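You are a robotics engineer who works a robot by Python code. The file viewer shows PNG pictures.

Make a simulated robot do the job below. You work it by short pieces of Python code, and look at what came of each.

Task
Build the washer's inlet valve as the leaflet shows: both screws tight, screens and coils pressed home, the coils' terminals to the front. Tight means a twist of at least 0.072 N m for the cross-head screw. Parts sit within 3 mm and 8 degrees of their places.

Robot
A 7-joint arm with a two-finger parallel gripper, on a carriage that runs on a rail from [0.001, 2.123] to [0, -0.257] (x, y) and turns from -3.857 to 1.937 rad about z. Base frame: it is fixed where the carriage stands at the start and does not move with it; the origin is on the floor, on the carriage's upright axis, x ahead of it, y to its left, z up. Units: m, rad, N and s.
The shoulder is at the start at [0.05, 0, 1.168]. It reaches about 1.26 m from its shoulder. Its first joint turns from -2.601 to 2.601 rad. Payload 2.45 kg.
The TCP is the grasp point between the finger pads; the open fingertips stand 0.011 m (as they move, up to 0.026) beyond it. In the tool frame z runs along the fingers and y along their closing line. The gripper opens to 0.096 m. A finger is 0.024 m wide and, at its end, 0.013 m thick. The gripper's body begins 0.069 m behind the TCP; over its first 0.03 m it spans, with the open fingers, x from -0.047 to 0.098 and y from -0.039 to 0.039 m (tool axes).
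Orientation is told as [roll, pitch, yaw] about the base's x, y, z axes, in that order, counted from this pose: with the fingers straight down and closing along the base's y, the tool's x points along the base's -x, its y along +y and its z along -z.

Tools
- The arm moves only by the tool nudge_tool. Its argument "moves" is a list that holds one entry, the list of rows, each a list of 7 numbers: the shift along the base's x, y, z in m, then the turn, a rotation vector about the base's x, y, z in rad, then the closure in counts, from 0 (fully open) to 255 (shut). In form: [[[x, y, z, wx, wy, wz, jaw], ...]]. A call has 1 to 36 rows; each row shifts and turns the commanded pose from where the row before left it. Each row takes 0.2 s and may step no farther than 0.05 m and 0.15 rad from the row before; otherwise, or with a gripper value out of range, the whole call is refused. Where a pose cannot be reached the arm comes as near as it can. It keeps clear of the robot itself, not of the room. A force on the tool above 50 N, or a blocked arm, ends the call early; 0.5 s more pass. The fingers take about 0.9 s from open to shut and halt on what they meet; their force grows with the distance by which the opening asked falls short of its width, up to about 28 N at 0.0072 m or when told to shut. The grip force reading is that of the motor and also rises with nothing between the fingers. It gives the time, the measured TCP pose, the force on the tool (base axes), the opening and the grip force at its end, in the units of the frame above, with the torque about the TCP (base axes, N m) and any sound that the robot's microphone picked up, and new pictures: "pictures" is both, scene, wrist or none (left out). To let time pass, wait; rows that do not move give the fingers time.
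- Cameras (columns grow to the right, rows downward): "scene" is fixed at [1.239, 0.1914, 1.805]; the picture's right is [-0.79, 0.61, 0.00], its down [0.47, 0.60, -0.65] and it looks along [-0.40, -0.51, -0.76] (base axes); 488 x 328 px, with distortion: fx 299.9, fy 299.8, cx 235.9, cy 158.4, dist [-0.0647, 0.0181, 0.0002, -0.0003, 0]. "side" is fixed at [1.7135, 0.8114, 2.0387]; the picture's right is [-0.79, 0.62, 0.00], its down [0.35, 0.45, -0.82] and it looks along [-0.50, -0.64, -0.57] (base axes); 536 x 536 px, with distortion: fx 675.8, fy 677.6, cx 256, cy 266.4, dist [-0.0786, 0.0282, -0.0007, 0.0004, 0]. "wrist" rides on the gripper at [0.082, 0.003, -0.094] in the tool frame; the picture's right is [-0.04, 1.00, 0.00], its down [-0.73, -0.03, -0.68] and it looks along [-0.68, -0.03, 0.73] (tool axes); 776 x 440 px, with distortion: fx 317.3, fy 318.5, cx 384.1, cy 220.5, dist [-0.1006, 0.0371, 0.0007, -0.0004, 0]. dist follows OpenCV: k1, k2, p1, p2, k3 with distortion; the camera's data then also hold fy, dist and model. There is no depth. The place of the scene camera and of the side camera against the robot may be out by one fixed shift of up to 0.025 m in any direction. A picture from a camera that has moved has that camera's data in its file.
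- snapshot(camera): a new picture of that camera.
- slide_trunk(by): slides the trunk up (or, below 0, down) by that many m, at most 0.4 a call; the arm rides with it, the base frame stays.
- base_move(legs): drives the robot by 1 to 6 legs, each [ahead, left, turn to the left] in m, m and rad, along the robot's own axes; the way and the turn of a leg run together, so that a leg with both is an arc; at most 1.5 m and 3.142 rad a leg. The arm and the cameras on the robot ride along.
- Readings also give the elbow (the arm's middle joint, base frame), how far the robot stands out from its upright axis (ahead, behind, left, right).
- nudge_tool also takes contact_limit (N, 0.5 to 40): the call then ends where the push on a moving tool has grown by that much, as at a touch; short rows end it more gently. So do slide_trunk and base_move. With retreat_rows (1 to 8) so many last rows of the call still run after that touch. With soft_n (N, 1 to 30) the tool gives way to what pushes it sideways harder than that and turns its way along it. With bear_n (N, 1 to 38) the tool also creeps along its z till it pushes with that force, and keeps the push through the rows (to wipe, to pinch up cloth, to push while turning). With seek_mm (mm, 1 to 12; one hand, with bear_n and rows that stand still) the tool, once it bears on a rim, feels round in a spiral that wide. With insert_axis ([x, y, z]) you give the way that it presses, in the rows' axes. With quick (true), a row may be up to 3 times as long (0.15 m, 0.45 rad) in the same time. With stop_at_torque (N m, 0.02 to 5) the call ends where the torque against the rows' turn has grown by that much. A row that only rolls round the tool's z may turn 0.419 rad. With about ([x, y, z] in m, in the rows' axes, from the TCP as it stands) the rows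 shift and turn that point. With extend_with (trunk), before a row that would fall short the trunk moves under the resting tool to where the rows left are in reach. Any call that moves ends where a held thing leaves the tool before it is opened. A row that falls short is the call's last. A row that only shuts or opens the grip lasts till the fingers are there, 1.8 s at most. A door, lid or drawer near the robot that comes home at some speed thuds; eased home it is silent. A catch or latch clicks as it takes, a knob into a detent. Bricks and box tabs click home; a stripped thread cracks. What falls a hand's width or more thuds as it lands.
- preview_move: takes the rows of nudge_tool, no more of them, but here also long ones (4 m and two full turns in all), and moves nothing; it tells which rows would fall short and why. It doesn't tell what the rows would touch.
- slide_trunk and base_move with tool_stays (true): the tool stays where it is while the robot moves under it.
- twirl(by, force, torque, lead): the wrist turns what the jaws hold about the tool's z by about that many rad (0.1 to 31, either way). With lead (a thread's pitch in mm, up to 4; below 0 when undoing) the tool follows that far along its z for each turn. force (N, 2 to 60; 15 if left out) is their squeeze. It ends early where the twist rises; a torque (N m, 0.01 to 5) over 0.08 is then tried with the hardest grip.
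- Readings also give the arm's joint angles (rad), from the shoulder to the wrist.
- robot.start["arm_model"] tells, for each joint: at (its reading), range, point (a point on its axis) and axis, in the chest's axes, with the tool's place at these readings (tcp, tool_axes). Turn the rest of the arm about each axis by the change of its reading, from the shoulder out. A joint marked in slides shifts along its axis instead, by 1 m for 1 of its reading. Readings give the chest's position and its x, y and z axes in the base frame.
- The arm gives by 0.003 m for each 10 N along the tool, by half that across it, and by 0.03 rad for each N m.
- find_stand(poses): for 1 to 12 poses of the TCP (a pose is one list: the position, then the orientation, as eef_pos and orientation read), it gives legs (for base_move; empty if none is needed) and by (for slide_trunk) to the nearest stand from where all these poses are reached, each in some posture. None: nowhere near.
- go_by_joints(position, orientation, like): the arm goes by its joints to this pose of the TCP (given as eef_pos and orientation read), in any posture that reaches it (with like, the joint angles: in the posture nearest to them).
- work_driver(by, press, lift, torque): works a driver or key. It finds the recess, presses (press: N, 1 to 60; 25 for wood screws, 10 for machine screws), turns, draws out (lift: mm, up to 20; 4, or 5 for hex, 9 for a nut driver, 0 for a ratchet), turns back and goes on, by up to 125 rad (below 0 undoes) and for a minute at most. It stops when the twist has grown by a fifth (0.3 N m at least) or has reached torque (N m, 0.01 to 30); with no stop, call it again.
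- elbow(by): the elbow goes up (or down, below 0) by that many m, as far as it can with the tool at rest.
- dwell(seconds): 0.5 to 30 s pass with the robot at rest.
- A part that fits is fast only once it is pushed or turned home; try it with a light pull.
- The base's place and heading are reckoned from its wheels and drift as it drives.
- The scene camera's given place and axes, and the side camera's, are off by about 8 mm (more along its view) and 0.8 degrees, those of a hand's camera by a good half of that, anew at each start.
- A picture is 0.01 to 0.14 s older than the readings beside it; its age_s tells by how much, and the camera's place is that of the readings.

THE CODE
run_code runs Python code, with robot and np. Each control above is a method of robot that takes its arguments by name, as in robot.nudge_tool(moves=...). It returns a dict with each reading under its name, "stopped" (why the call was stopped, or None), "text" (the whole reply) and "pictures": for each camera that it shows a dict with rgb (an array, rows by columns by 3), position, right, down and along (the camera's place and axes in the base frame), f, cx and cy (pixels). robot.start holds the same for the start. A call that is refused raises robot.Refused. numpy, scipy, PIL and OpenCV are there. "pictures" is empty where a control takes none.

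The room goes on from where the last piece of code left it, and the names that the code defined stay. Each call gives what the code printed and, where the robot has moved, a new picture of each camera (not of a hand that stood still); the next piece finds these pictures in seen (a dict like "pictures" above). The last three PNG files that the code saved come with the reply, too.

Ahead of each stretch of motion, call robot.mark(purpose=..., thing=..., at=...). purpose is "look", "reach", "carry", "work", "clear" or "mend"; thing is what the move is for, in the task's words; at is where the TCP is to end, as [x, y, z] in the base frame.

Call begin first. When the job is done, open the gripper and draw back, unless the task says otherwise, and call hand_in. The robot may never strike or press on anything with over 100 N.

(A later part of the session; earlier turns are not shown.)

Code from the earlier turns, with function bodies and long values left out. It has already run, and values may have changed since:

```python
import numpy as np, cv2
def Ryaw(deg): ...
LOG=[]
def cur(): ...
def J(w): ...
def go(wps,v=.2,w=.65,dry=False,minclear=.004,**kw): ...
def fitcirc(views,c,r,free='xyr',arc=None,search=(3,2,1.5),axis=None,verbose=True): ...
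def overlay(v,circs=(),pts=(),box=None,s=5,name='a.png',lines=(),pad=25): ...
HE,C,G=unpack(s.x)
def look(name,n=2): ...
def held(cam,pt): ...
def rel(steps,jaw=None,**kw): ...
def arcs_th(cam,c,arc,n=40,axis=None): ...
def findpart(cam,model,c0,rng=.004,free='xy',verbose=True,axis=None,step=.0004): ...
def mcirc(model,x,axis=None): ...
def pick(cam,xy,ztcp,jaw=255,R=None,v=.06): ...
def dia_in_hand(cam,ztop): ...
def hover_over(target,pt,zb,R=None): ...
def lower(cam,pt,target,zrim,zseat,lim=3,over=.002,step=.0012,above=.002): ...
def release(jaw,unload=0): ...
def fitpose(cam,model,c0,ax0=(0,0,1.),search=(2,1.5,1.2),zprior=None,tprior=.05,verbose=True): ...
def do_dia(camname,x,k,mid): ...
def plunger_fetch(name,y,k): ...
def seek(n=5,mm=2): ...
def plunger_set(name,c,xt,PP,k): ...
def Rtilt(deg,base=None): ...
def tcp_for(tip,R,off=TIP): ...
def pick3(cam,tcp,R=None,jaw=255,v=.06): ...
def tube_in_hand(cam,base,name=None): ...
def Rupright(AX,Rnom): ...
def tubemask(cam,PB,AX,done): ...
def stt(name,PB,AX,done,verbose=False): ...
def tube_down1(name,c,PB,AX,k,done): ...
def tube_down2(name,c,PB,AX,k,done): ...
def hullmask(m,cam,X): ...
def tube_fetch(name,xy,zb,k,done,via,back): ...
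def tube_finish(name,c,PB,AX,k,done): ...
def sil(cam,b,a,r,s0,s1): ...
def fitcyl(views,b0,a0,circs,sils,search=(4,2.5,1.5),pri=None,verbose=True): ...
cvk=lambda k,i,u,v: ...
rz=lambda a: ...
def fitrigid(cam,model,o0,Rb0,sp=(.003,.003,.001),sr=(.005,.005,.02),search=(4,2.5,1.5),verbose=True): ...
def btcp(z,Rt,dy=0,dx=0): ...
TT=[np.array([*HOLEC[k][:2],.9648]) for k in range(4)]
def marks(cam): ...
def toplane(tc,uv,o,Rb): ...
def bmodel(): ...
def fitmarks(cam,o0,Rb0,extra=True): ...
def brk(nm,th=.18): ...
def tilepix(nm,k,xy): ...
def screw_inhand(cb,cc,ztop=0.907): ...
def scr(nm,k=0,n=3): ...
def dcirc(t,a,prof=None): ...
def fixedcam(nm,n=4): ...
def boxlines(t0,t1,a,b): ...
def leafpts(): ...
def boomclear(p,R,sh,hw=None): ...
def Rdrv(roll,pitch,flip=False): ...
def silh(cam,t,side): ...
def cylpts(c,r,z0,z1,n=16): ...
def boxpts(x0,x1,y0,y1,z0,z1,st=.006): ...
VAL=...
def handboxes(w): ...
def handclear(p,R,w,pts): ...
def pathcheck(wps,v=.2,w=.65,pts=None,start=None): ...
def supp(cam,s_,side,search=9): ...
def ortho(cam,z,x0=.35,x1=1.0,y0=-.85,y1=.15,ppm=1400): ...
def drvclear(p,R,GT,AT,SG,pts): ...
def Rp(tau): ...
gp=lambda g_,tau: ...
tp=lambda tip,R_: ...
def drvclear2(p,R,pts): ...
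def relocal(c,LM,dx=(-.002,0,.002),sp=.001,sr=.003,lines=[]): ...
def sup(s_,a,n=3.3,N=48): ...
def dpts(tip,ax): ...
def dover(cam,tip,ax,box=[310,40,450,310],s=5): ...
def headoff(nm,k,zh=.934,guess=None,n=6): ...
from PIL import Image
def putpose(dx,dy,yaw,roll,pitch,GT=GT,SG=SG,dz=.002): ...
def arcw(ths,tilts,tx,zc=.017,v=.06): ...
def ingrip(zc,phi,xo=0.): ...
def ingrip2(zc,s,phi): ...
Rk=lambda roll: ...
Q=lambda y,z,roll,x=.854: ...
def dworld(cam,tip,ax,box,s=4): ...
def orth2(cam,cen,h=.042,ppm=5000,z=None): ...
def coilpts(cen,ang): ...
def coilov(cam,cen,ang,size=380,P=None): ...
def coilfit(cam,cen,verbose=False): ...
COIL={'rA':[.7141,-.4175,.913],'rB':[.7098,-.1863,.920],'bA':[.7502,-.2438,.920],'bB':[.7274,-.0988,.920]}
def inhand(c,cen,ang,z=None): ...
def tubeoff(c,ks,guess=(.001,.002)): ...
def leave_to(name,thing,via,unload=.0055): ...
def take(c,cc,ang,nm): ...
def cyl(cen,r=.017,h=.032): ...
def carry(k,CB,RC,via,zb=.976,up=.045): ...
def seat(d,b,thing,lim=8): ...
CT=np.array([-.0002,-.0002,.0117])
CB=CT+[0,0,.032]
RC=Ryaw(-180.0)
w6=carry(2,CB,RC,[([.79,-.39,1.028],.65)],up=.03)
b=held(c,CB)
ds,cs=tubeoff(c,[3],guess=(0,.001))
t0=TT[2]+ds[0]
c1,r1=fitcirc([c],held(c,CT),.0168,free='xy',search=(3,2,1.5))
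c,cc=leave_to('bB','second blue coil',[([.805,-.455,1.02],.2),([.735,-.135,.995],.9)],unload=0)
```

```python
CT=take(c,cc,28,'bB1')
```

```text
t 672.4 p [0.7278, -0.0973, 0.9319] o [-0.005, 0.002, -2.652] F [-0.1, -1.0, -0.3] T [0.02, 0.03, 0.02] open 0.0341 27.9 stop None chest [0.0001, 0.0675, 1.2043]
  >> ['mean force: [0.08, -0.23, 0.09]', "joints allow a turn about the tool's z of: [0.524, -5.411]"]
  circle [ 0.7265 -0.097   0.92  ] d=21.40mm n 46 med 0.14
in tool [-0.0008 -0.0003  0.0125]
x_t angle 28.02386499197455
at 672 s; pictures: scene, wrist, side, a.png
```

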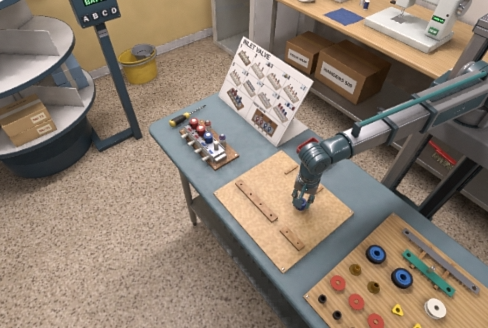

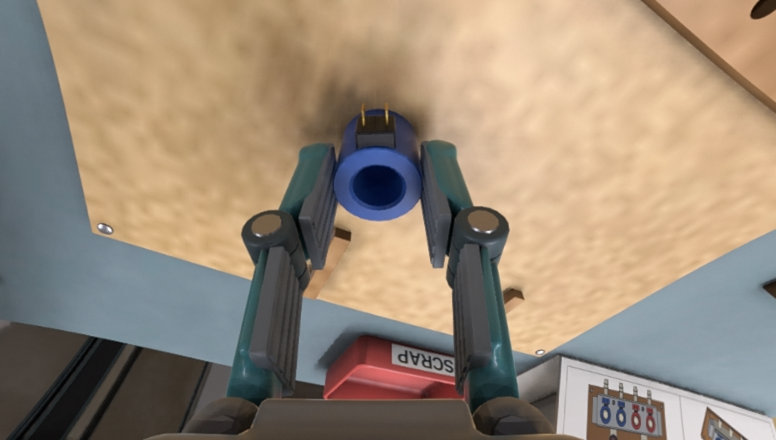

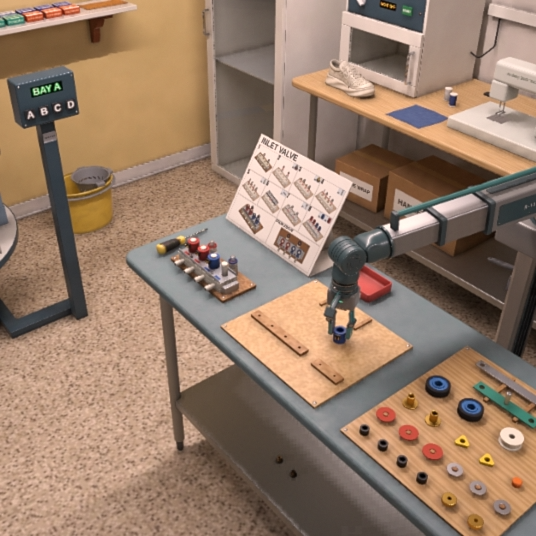

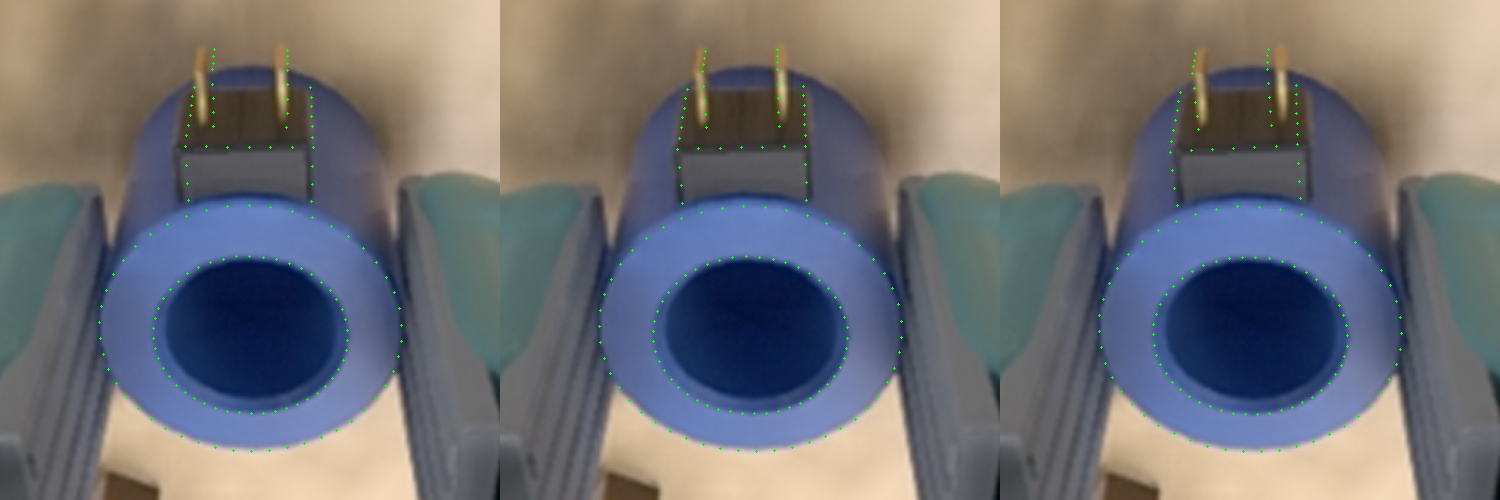

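```python
CT=np.array([-.0003,-.0003,.0119]); CB=CT+[0,0,.032]; RC=Ryaw(-180.2)
OB2=np.vstack([VAL]+[cyl([*TT[k][:2],.96]) for k in range(3)])
TO=np.array([0,.001,0])
w6=carry(3,CB,RC,[([.79,-.34,1.024],.7)],up=.03)
robot.mark(purpose='carry',thing='second blue coil',at=[float(TT[3][0]),float(TT[3][1]),.971])
r=go(w6,w=.7); c=look('bB2',4); b=held(c,CB); print('coil bottom',b)
ds,cs=tubeoff(c,[2],guess=(0,.001)); t0=TT[3]+ds[0]; print('tube',t0,'d',t0-b)
overlay(c,cs+[(np.r_[t0[:2],.9265],.0095),(b,.017),(held(c,CT),.017)],box=[300,60,540,230],s=5,name='a.png');
```

```text
12 rows boom (0.0881, 0.939, 0.6994) hand [281 285 280 248 212 180 149 120  93  55  35  32  29]
coil clear [291, 291, 281, 245, 204, 167, 133, 102, 75, 39, 16, 13, 11]
t 675.2 p [0.8206, -0.4703, 1.0192] o [0.0, 0.003, -3.141] F [0.6, -0.5, -0.7] T [0.03, 0.01, 0.02] open 0.0341 27.7 stop None chest [0.0002, 0.0675, 1.2043]
  >> ["joints allow a turn about the tool's z of: [0.349, -5.411]"]
coil bottom [ 0.82039454 -0.46899878  0.97547311]
2 [-0.4  1.4  0. ]
tube [ 0.81898369 -0.46890361  0.9648    ] d [-1.41085123e-03  9.51781455e-05 -1.06731135e-02]
a.png box [300, 60, 540, 230] s 5
at 675 s; pictures: scene, wrist, side, a.png
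```

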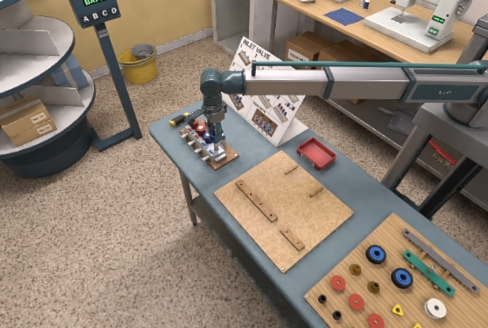

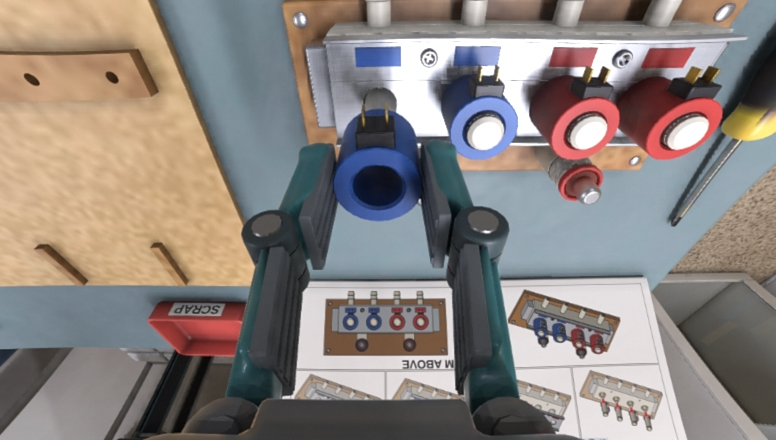

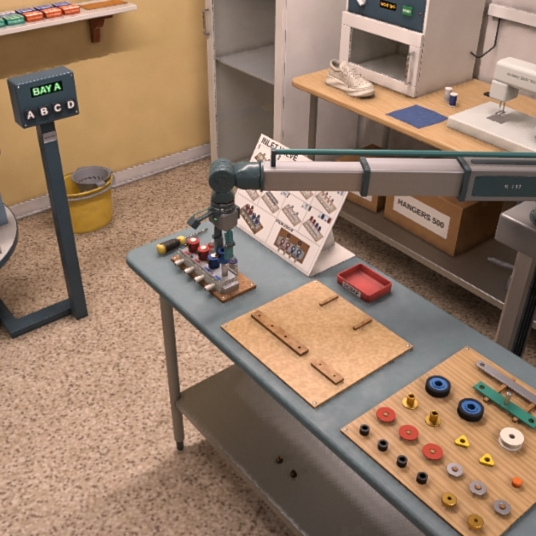

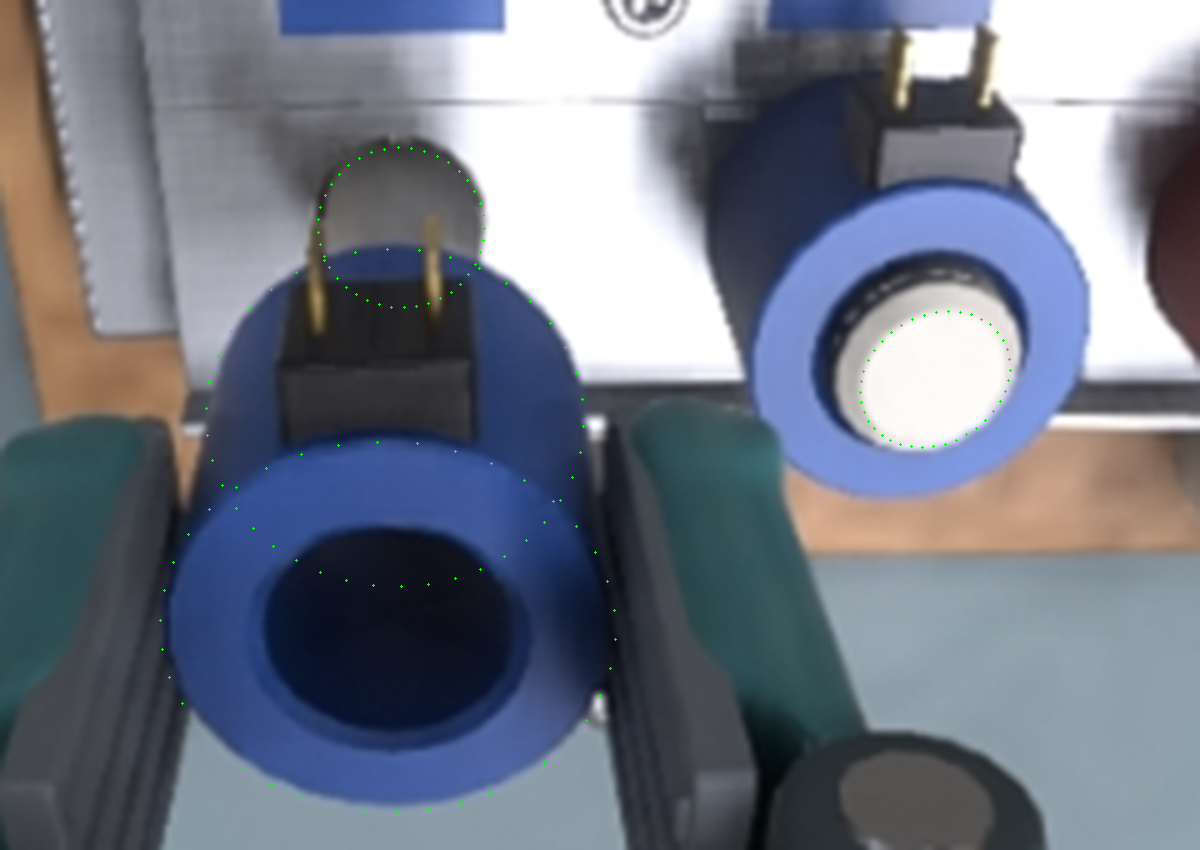

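```python
r=seat([-.0010,0.0],b,'second blue coil (press home)')
c=look('bB3',3); print('coil bottom',held(c,CB))
c1,r1=fitcirc([c],held(c,CT),.0168,free='xy',search=(3,2,1.5))
Image.fromarray(np.hstack([coilov(c,c1,a,500) for a in (-2,0,2)])).save('a.png')
```

```text
t 678.6 p [0.8192, -0.4706, 0.9711] o [-0.002, 0.011, -3.137] F [2.6, 1.8, -0.1] T [0.06, -0.12, -0.02] open 0.0341 27.9 stop stopped in row 15: the force on the tool changed by as much as was asked; the commanded pose now lies on the row's line, as far along as the tool got chest [0.0003, 0.0676, 1.2041]
  >> ["joints allow a turn about the tool's z of: [0.349, -5.411]", 'heard: snap', "stopped in row 15: the force on the tool changed by as much as was asked; the commanded pose now lies on the row's line, as far along as the tool got"]
coil bottom [ 0.81986927 -0.46917302  0.92741931]
  circle [ 0.82   -0.4695  0.9594] d=33.60mm n 45 med 0.16
at 679 s; pictures: scene, wrist, side, a.png
```

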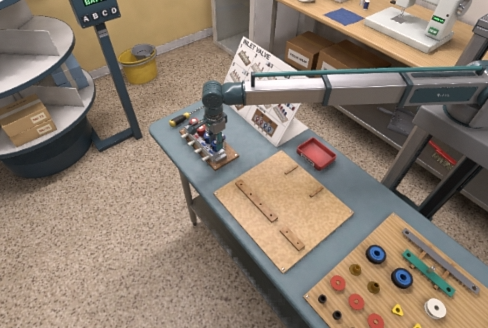

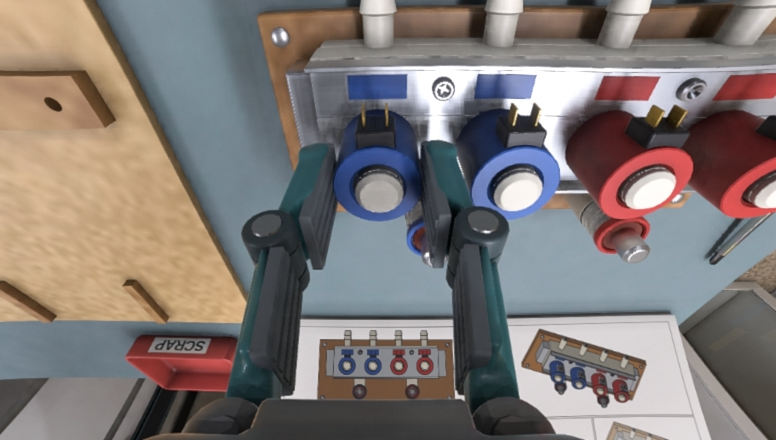

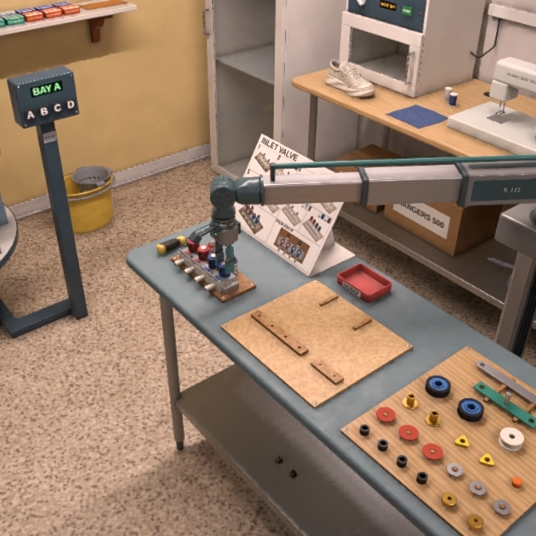

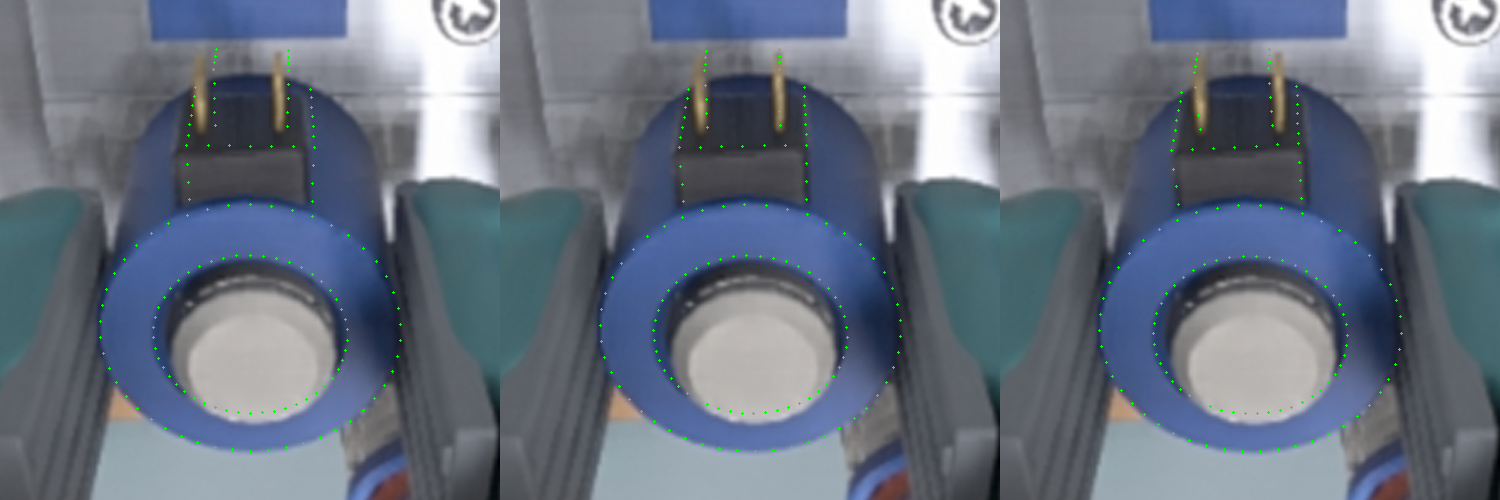

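```python
robot.mark(purpose='clear',thing='inlet valve',at=[.835,-.48,1.10])
r=release(J(.039),0); p,R=cur()
r=go([([p[0],p[1],1.01],R,None,.12),([.835,-.48,1.10],R,0,.15)])
c=look('end',6)
Image.fromarray(cv2.resize(c['rgb'][0:200,300:640],None,fx=4,fy=4,interpolation=cv2.INTER_CUBIC)).save('a.png')
print([ (l['time_s'],x) for l in LOG if 'text' in l for x in l['text'].split('\n') if 'heard' in x])
```

```text
t 679.4 p [0.8188, -0.4707, 0.9719] o [0.005, 0.004, 3.136] F [-0.6, 1.4, -0.5] T [0.03, -0.01, -0.01] open 0.0392 0.0 stop None chest [0.0001, 0.0675, 1.2043]
  >> ['mean force: [0.73, 0.47, 0.04]', "joints allow a turn about the tool's z of: [0.349, -5.411]", 'heard: pop']
t 681.3 p [0.8333, -0.4786, 1.1004] o [0.005, 0.002, 3.136] F [0.0, 0.3, 0.0] T [0.0, 0.01, 0.01] open 0.096 0.0 stop None chest [0.0001, 0.0675, 1.2043]
  >> ["joints allow a turn about the tool's z of: [0.349, -5.411]"]
[(74.3, 'heard: snap'), (78.5, 'heard: pop'), (86.4, 'heard: snap'), (90.2, 'heard: snap'), (640.6, 'heard: snap'), (654.6, 'heard: snap'), (666.5, 'heard: snap'), (678.6, 'heard: snap'), (679.4, 'heard: pop')]
at 681 s; pictures: scene, wrist, side, a.png
```

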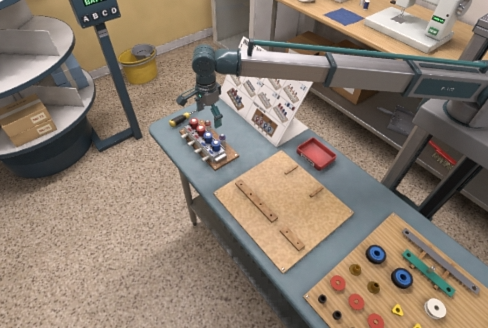

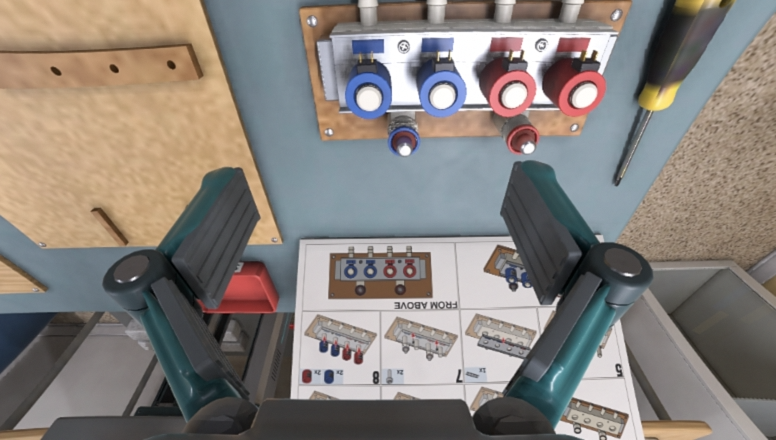

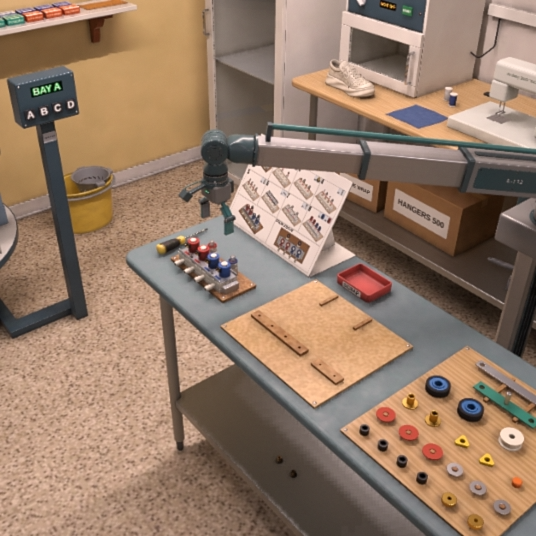

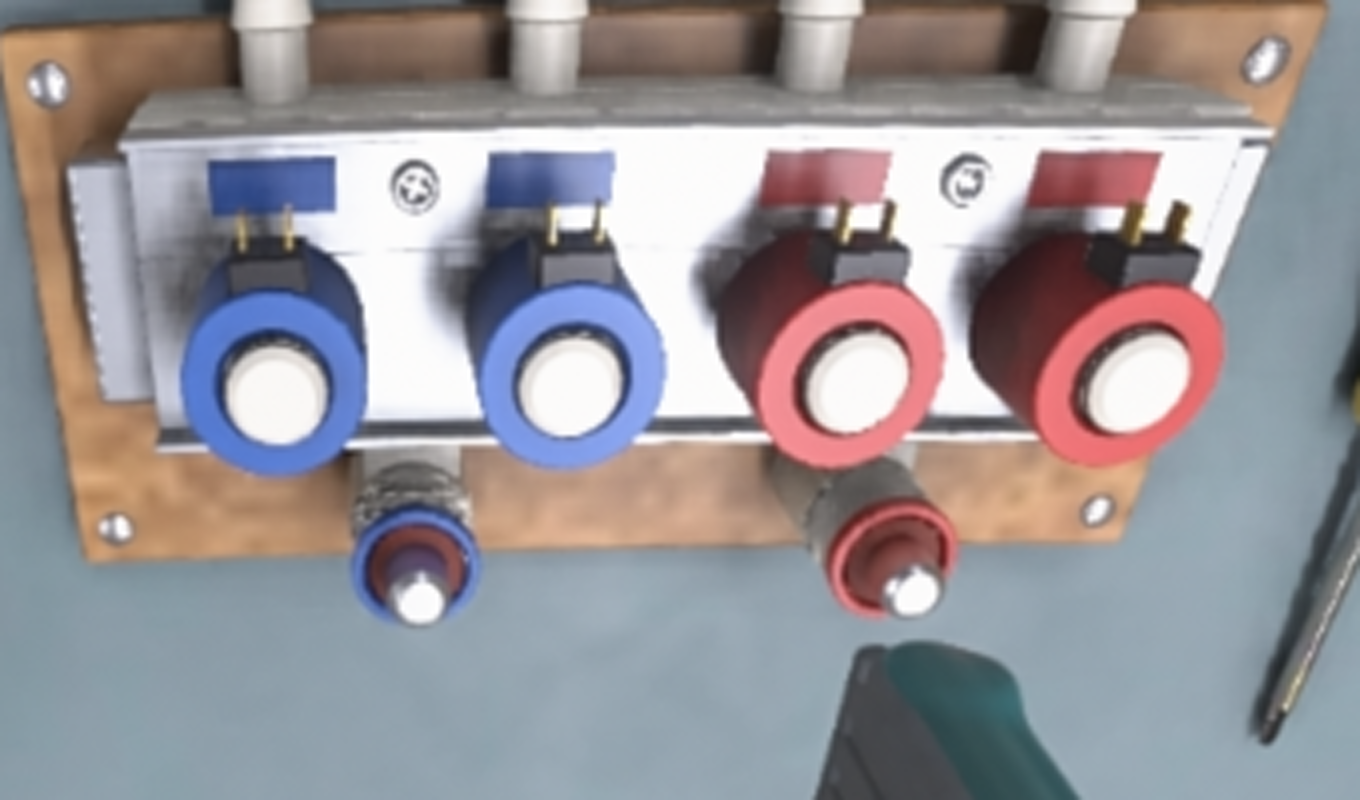

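```python
for l in LOG:
    if 'eef_pos' in l and 60<l['time_s']<93:
        print(l['time_s'],l['eef_pos'],l['force'],l['opening'],(l['stopped'] or '')[:30],[x for x in l['text'].split('\n') if 'heard' in x])
c=C['end']; ims=[]
for k in range(4):
    q,_=fitcirc([c],np.r_[TT[k][:2]+[0,.001],.9585],.0168,free='xy',search=(4,2,1.5),verbose=False); print(k,q.round(4)); ims.append(coilov(c,q,0,380))
Image.fromarray(np.hstack(ims)).save('a.png')
```

```text
61.9 [0.7714, -0.4951, 0.9747] [0.7, 0.7, -0.1] 0.0135  []
64.6 [0.7713, -0.4966, 0.9671] [2.3, -3.6, 23.4] 0.0135  []
66.3 [0.7713, -0.4967, 0.9671] [0.4, -0.9, 1.5] 0.0135  []
67.4 [0.7713, -0.4968, 0.9675] [0.8, 0.3, -0.5] 0.0135  []
68.5 [0.7714, -0.4968, 0.9675] [0.8, 0.1, 0.7] 0.0135  []
69.6 [0.771, -0.4959, 0.9681] [0.6, -0.1, 0.0] 0.0135  []
70.2 [0.7709, -0.4959, 0.9681] [0.9, -0.8, 0.1] 0.0205  []
71.2 [0.771, -0.4967, 0.9848] [1.0, 0.5, 0.6] 0.0205  []
72.0 [0.7711, -0.4966, 0.9849] [0.5, -0.5, 0.5] 0.0001  []
74.3 [0.7709, -0.4962, 0.9798] [2.6, -1.7, 26.1] 0.0001  ['heard: snap']
75.6 [0.7716, -0.4972, 0.9839] [0.0, -0.4, 0.4] 0.021  []
76.6 [0.7702, -0.4984, 0.9689] [-0.8, 0.3, 0.4] 0.021  []
77.6 [0.7706, -0.4984, 0.9689] [1.3, -0.5, -0.2] 0.0136  []
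78.5 [0.7708, -0.4961, 0.9695] [1.3, -0.8, 0.2] 0.0136  ['heard: pop']
79.4 [0.7709, -0.497, 0.9711] [0.8, 0.0, -0.5] 0.0136  []
80.3 [0.7708, -0.4964, 0.973] [0.0, -1.1, 0.1] 0.0136  []
82.1 [0.7718, -0.4963, 0.9706] [0.9, 0.5, 0.4] 0.0136  []
82.7 [0.7705, -0.4967, 0.9689] [-0.2, 0.6, -0.4] 0.0203  []
83.6 [0.7715, -0.4973, 0.9838] [0.1, -0.1, 0.4] 0.0203  []
84.3 [0.7715, -0.4973, 0.9839] [-0.2, 0.5, -0.2] 0.0  []
86.4 [0.7712, -0.4972, 0.9788] [3.6, -3.2, 24.5] 0.0  ['heard: snap']
88.4 [0.7724, -0.6004, 0.9866] [-0.5, 0.1, 0.5] 0.0  []
90.2 [0.771, -0.6, 0.9793] [1.1, -1.3, 26.1] 0.0  ['heard: snap']
0 [ 0.8178 -0.6253  0.9585]
1 [ 0.8182 -0.5731  0.9585]
2 [ 0.8184 -0.5223  0.9585]
3 [ 0.8187 -0.4686  0.9585]
at 681 s; pictures: a.png
```

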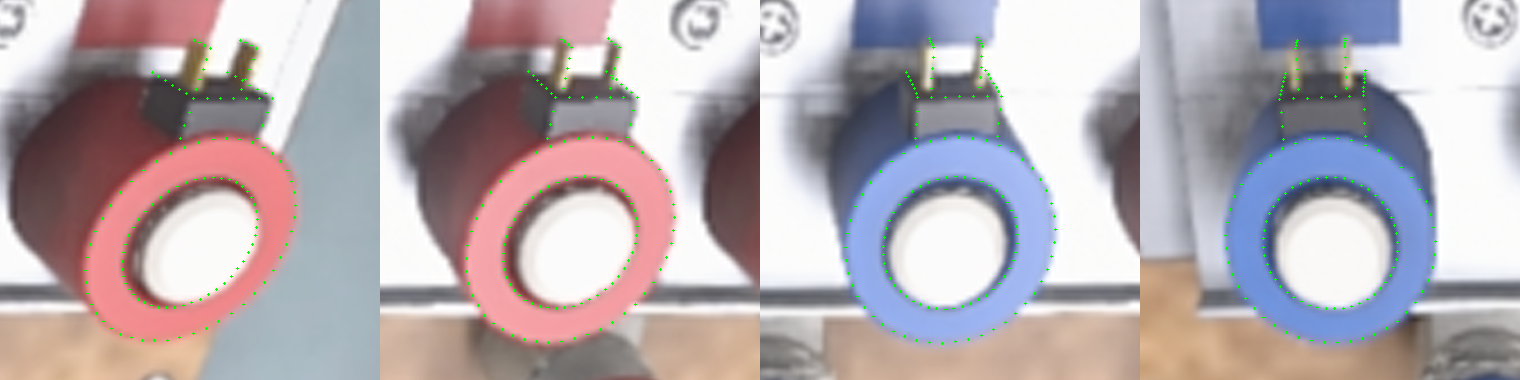

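```python
for nm,ks in (('bA2',[0,1]),('bA3',[0,1,2]),('bB2',[0,1,2]),('bB3',[1,2,3]),('end',[0,1,2,3])):
    c=C[nm]; out=[]
    for k in ks:
        q,_=fitcirc([c],np.r_[TT[k][:2]+[0,.001],.9585],.0168,free='xy',search=(5,3,1.5),verbose=False)
        out.append((k,((q-TT[k])[:2]*1000).round(1)))
    print(nm,out)
ims=[]
for nm in ('bB2','bB3','end'):
    c=C[nm]; row=[]
    for k in (1,2,3):
        im=orth2(c,np.r_[TT[k][:2]+[0,.001],.9585],h=.022,ppm=9000); row.append(im)
    ims.append(np.hstack(row))
Image.fromarray(np.vstack(ims)).save('a.png')
```

```text
bA2 [(0, array([-0.1,  0.4])), (1, array([-0.3,  0.7]))]
bA3 [(0, array([-0.7,  0.2])), (1, array([-1.1,  1. ])), (2, array([-1.,  2.]))]
bB2 [(0, array([-0.6,  0.5])), (1, array([-0.8,  0.9])), (2, array([-0.6,  1.2]))]
bB3 [(1, array([-0.4, -0. ])), (2, array([-0.4,  0.4])), (3, array([-0.1,  0.7]))]
end [(0, array([-1. ,  0.7])), (1, array([-1.,  1.])), (2, array([-0.9, -0.1])), (3, array([-0.7,  1.7]))]
at 681 s; pictures: a.png
```

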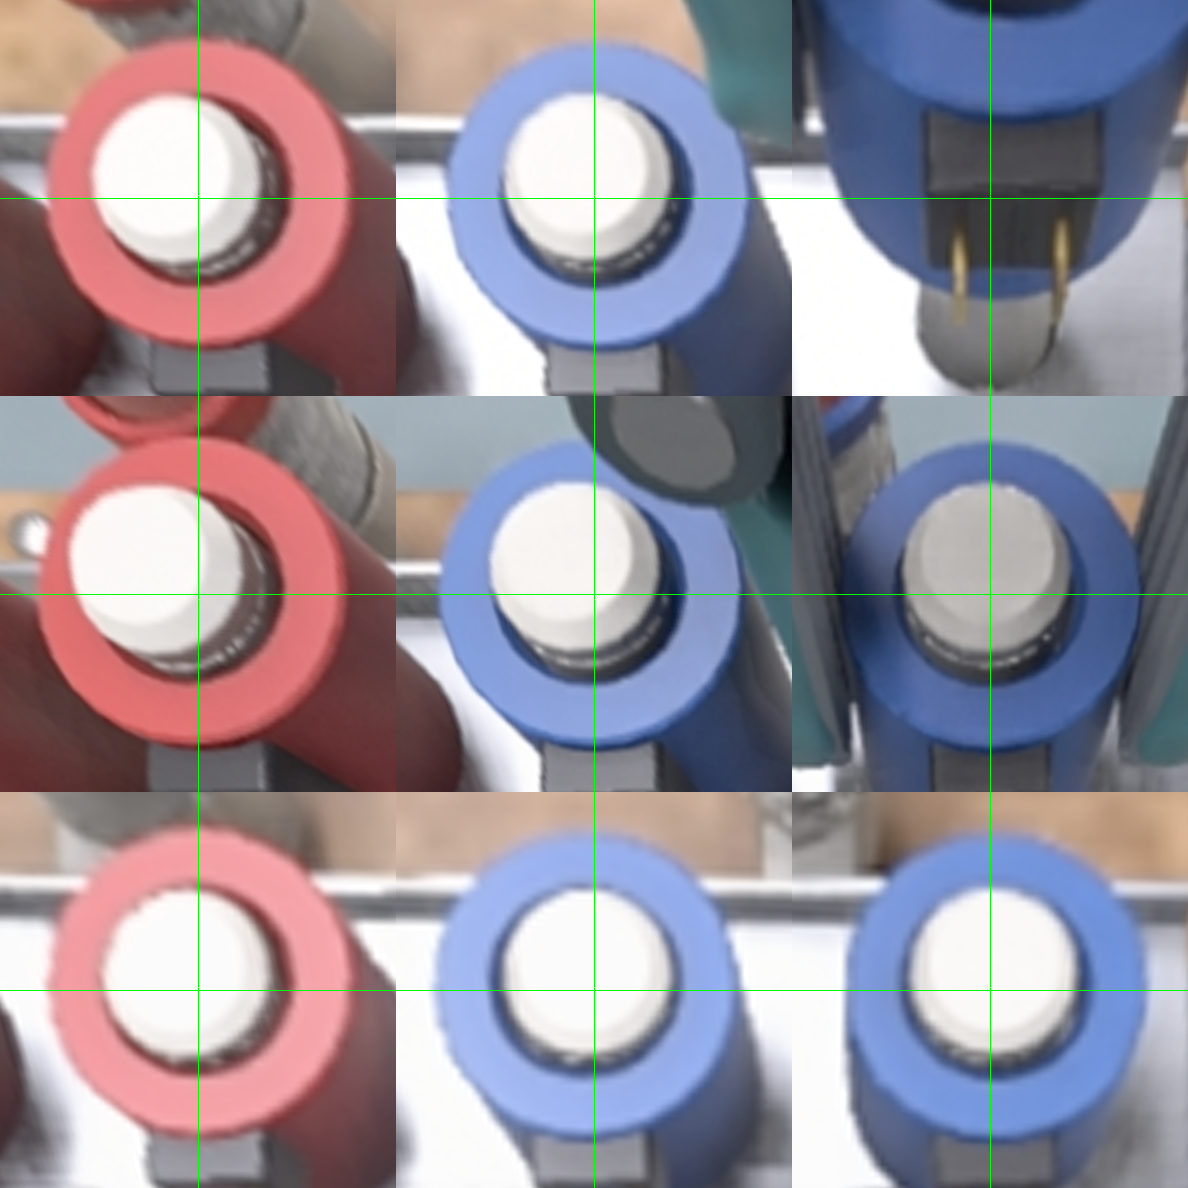

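```python
tg=np.array([TT[2][0]-.0002,TT[2][1]+.0002,1.002])
robot.mark(purpose='mend',thing='third coil (press home again)',at=[float(tg[0]),float(tg[1]),.985])
w7=[(tg+[.002,.005,.025],Ryaw(-180),J(.0235),.16),(tg,Ryaw(-180),J(.0235),.08)]
r=go(w7); c=look('f0',4)
ds,cs=tubeoff(c,[2],guess=(-.0005,.001)); t0=TT[2]+ds[0]; ft=held(c,[0,-.0002,.026]); print('tube',t0,'fingertips',ft,'d',t0-ft)
overlay(c,cs+[(np.r_[ft[:2],.9648],.0117)],box=[290,70,470,220],s=6,name='a.png');
```

```text
t 683.0 p [0.8205, -0.5226, 1.0012] o [-0.002, -0.006, -3.141] F [-1.4, -0.5, 0.0] T [-0.02, 0.03, -0.04] open 0.0233 0.1 stop None chest [0.0001, 0.0674, 1.2043]
  >> ["joints allow a turn about the tool's z of: [0.524, -5.411]"]
2 [0. 1. 0.]
tube [ 0.81932035 -0.52118899  0.9648    ] fingertips [ 0.8205759  -0.52183403  0.97558488] d [-0.00125554  0.00064503 -0.01078488]
a.png box [290, 70, 470, 220] s 6
at 683 s; pictures: scene, wrist, side, a.png
```

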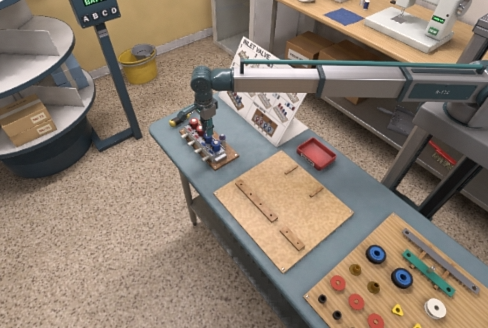

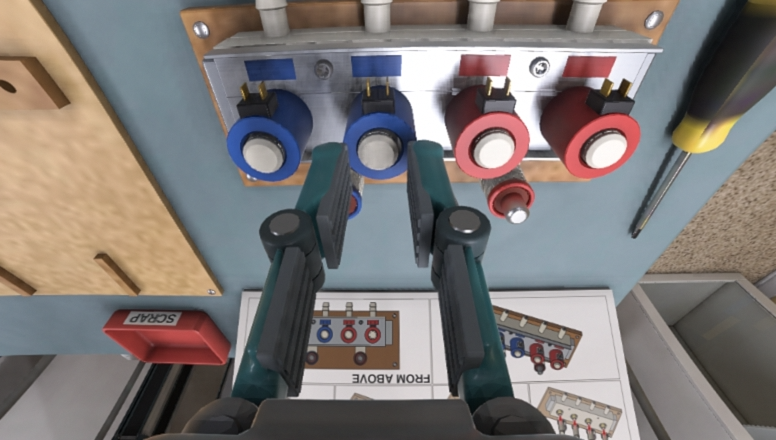

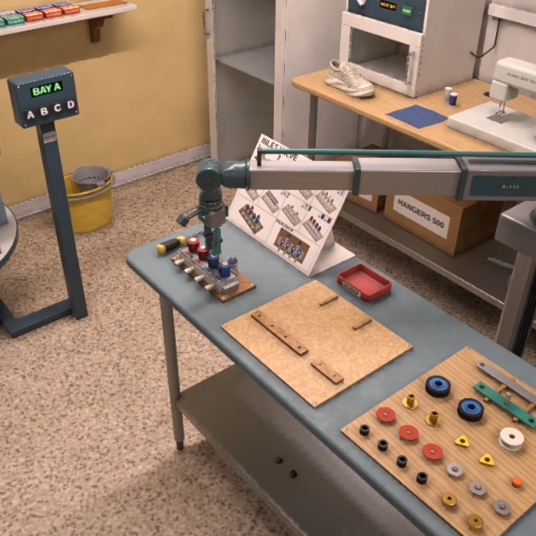

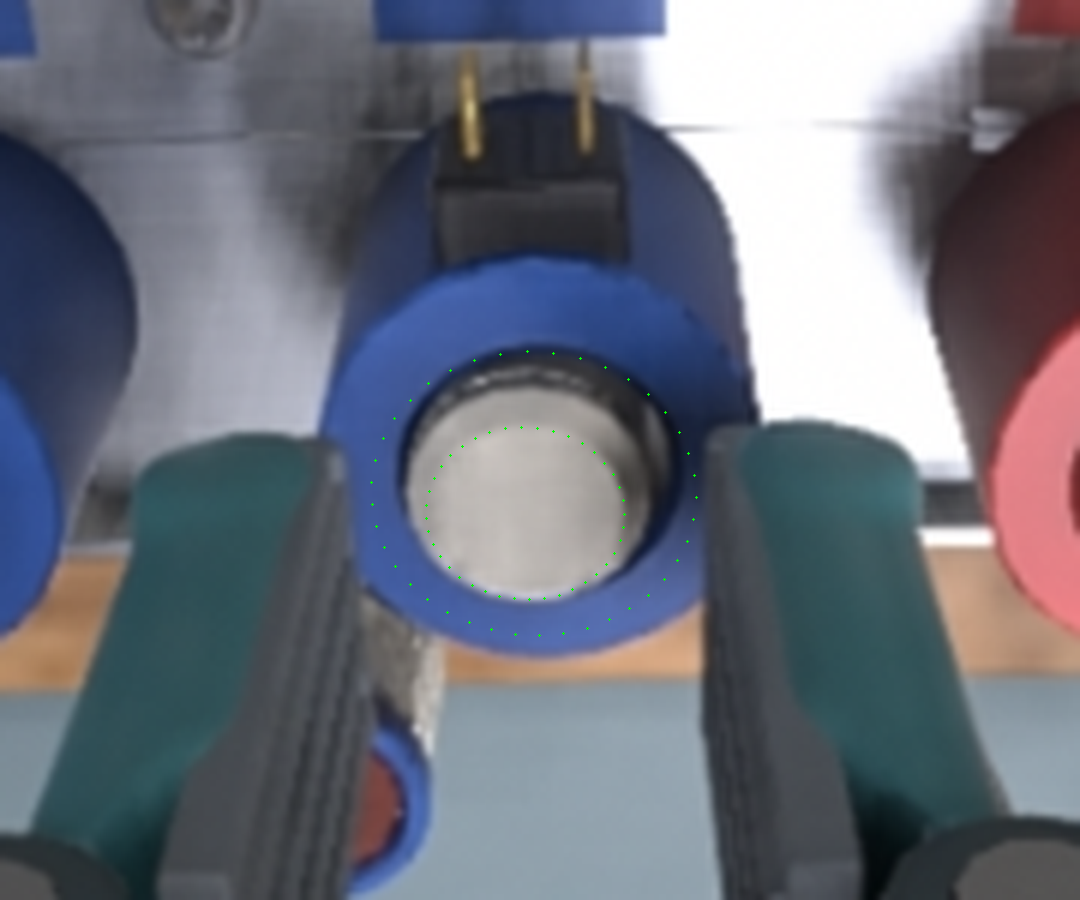

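```python
r=rel([((-.0012,.0003,-.010),2),((0,0,-.018),6)],contact_limit=12)
c=look('f1',3)
```

```text
t 685.1 p [0.8189, -0.5208, 0.9867] o [-0.002, -0.004, -3.141] F [-1.4, 0.9, 2.3] T [0.02, 0.01, 0.01] open 0.0228 0.0 stop stopped in row 8: the force on the tool changed by as much as was asked; the commanded pose now lies on the row's line, as far along as the tool got chest [-0.0003, 0.0677, 1.2041]
  >> ["joints allow a turn about the tool's z of: [0.524, -5.411]", 'heard: snap', "stopped in row 8: the force on the tool changed by as much as was asked; the commanded pose now lies on the row's line, as far along as the tool got"]
at 685 s; pictures: scene, wrist, side
```

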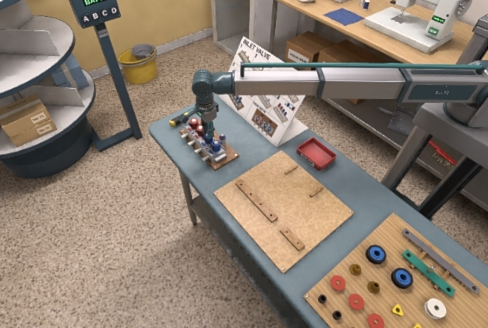

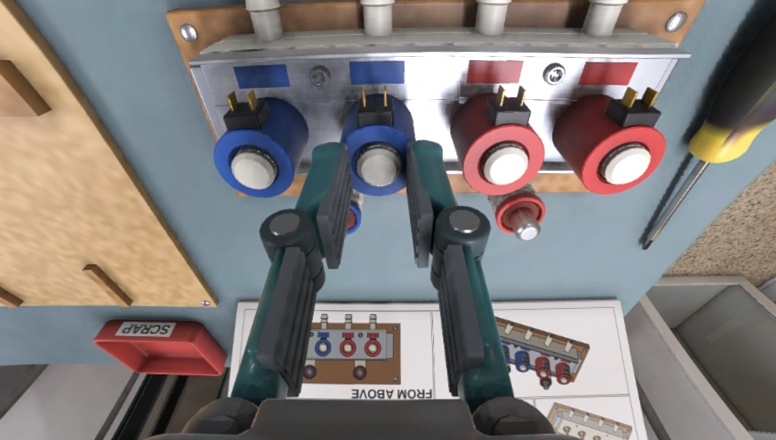

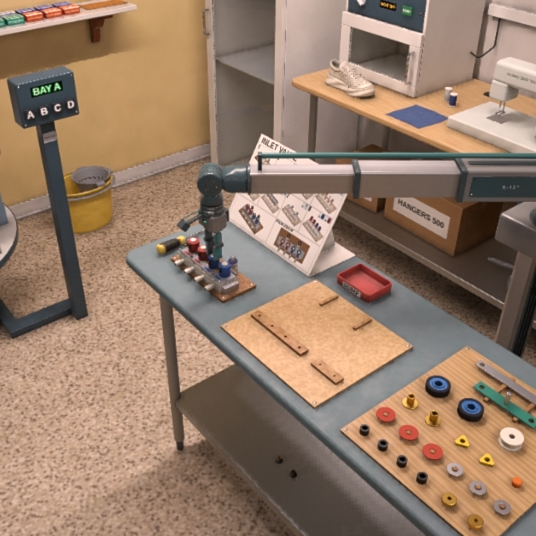

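```python
s_=robot.snapshot(camera='wrist'); print({k:v for k,v in s_.items() if k!='pictures'})
c=C['f1']
Image.fromarray(cv2.resize(c['rgb'][70:210,200:680],None,fx=3,fy=3,interpolation=cv2.INTER_CUBIC)).save('a.png')
for k in range(4):
    q,_=fitcirc([c],np.r_[TT[k][:2]+[0,.001],.9585],.0168,free='xy',search=(5,3,1.5),verbose=False); print(k,((q-TT[k])[:2]*1000).round(1))
```

```text
{'stopped': None, 'text': 'taken', 'taken': ''}
0 [-0.5  1.1]
1 [-0.7  1.5]
2 [-0.   1.9]
3 [0.1 2.6]
at 685 s; pictures: a.png
```

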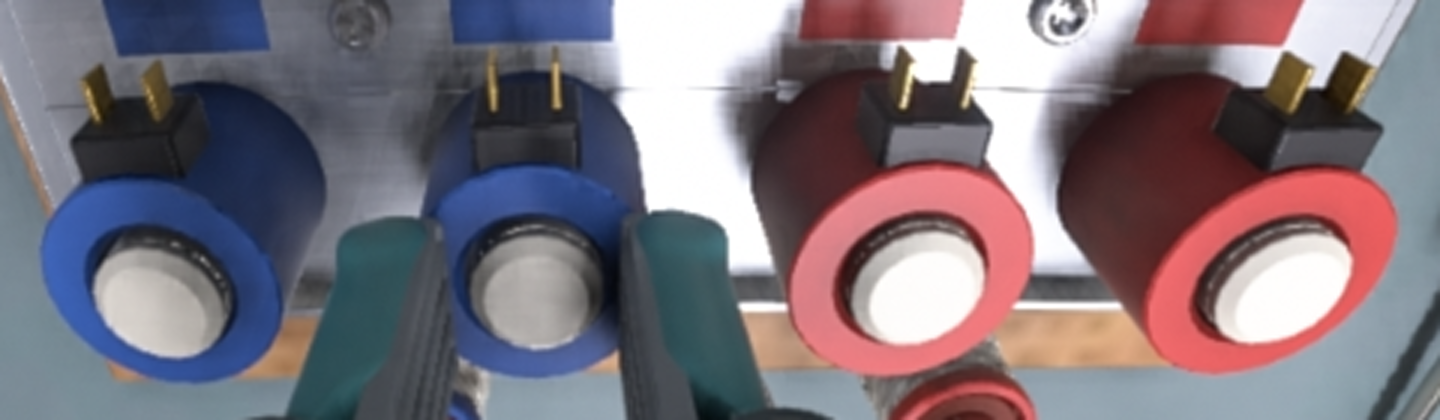

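```python
p,R=cur()
robot.mark(purpose='work',thing='last blue coil (press home)',at=[float(p[0]),float(p[1]+.052),.986])
r=go([(p+[0,0,.021],R,None,.09),(p+[0,.0515,.021],R,None,.14),(p+[0,.0515,.014],R,None,.05)])
c=look('f2',4)
ds,cs=tubeoff(c,[3],guess=(-.0003,.0012)); t0=TT[3]+ds[0]; ft=held(c,[0,-.0002,.026]); print('tube',t0,'fingertips',ft,'d',t0-ft)
overlay(c,cs+[(np.r_[ft[:2],.9648],.0117)],box=[290,70,470,220],s=5,name='a.png');
```

```text
t 686.7 p [0.8187, -0.4707, 1.0007] o [-0.002, -0.004, -3.141] F [-0.3, -0.5, 0.1] T [-0.06, -0.01, 0.03] open 0.0232 0.0 stop None chest [0.0001, 0.0675, 1.2043]
  >> ["joints allow a turn about the tool's z of: [0.349, -5.411]"]
3 [-1.   2.1  0. ]
tube [ 0.81838556 -0.46819736  0.9648    ] fingertips [ 0.81912527 -0.47007646  0.97513998] d [-0.00073972  0.0018791  -0.01033998]
a.png box [290, 70, 470, 220] s 5
at 687 s; pictures: scene, wrist, side, a.png
```

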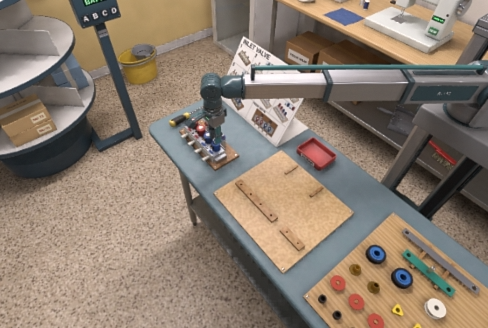

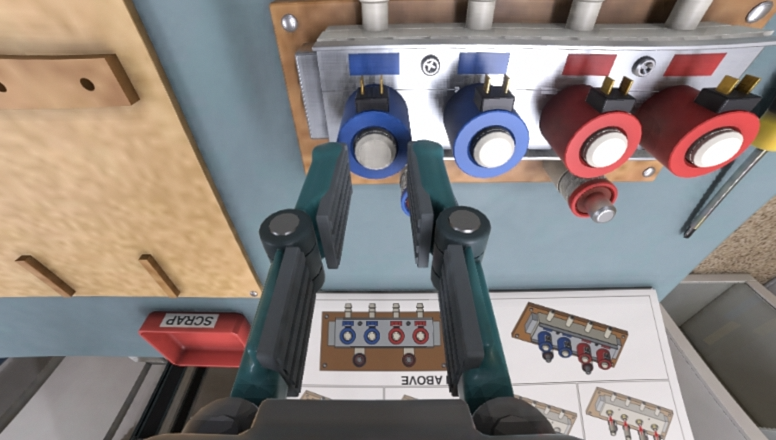

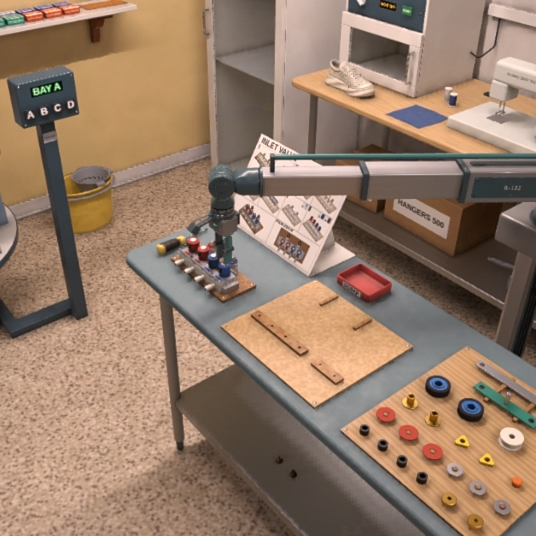

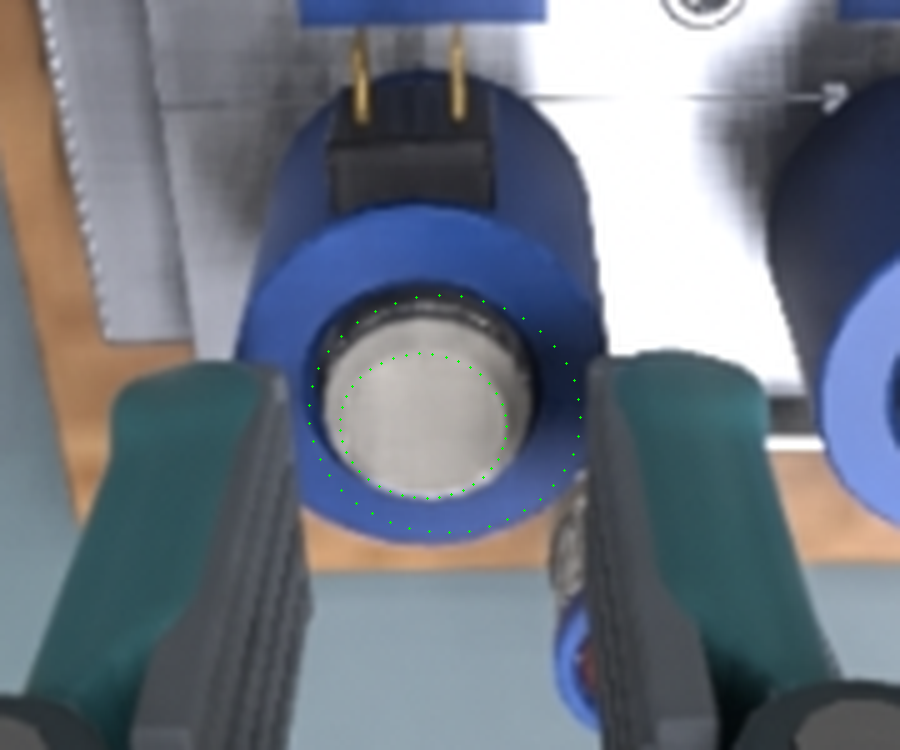

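```python
r=rel([((-.0006,.0016,-.008),2),((0,0,-.020),7)],contact_limit=12)
c=look('f3',3)
```

```text
t 688.7 p [0.8184, -0.469, 0.9881] o [-0.002, -0.002, -3.141] F [0.1, 0.1, 2.8] T [-0.02, -0.04, 0.01] open 0.0232 0.1 stop stopped in row 8: the force on the tool changed by as much as was asked; the commanded pose now lies on the row's line, as far along as the tool got chest [-0.0001, 0.0676, 1.2041]
  >> ["joints allow a turn about the tool's z of: [0.349, -5.411]", "stopped in row 8: the force on the tool changed by as much as was asked; the commanded pose now lies on the row's line, as far along as the tool got"]
at 689 s; pictures: scene, wrist, side
```

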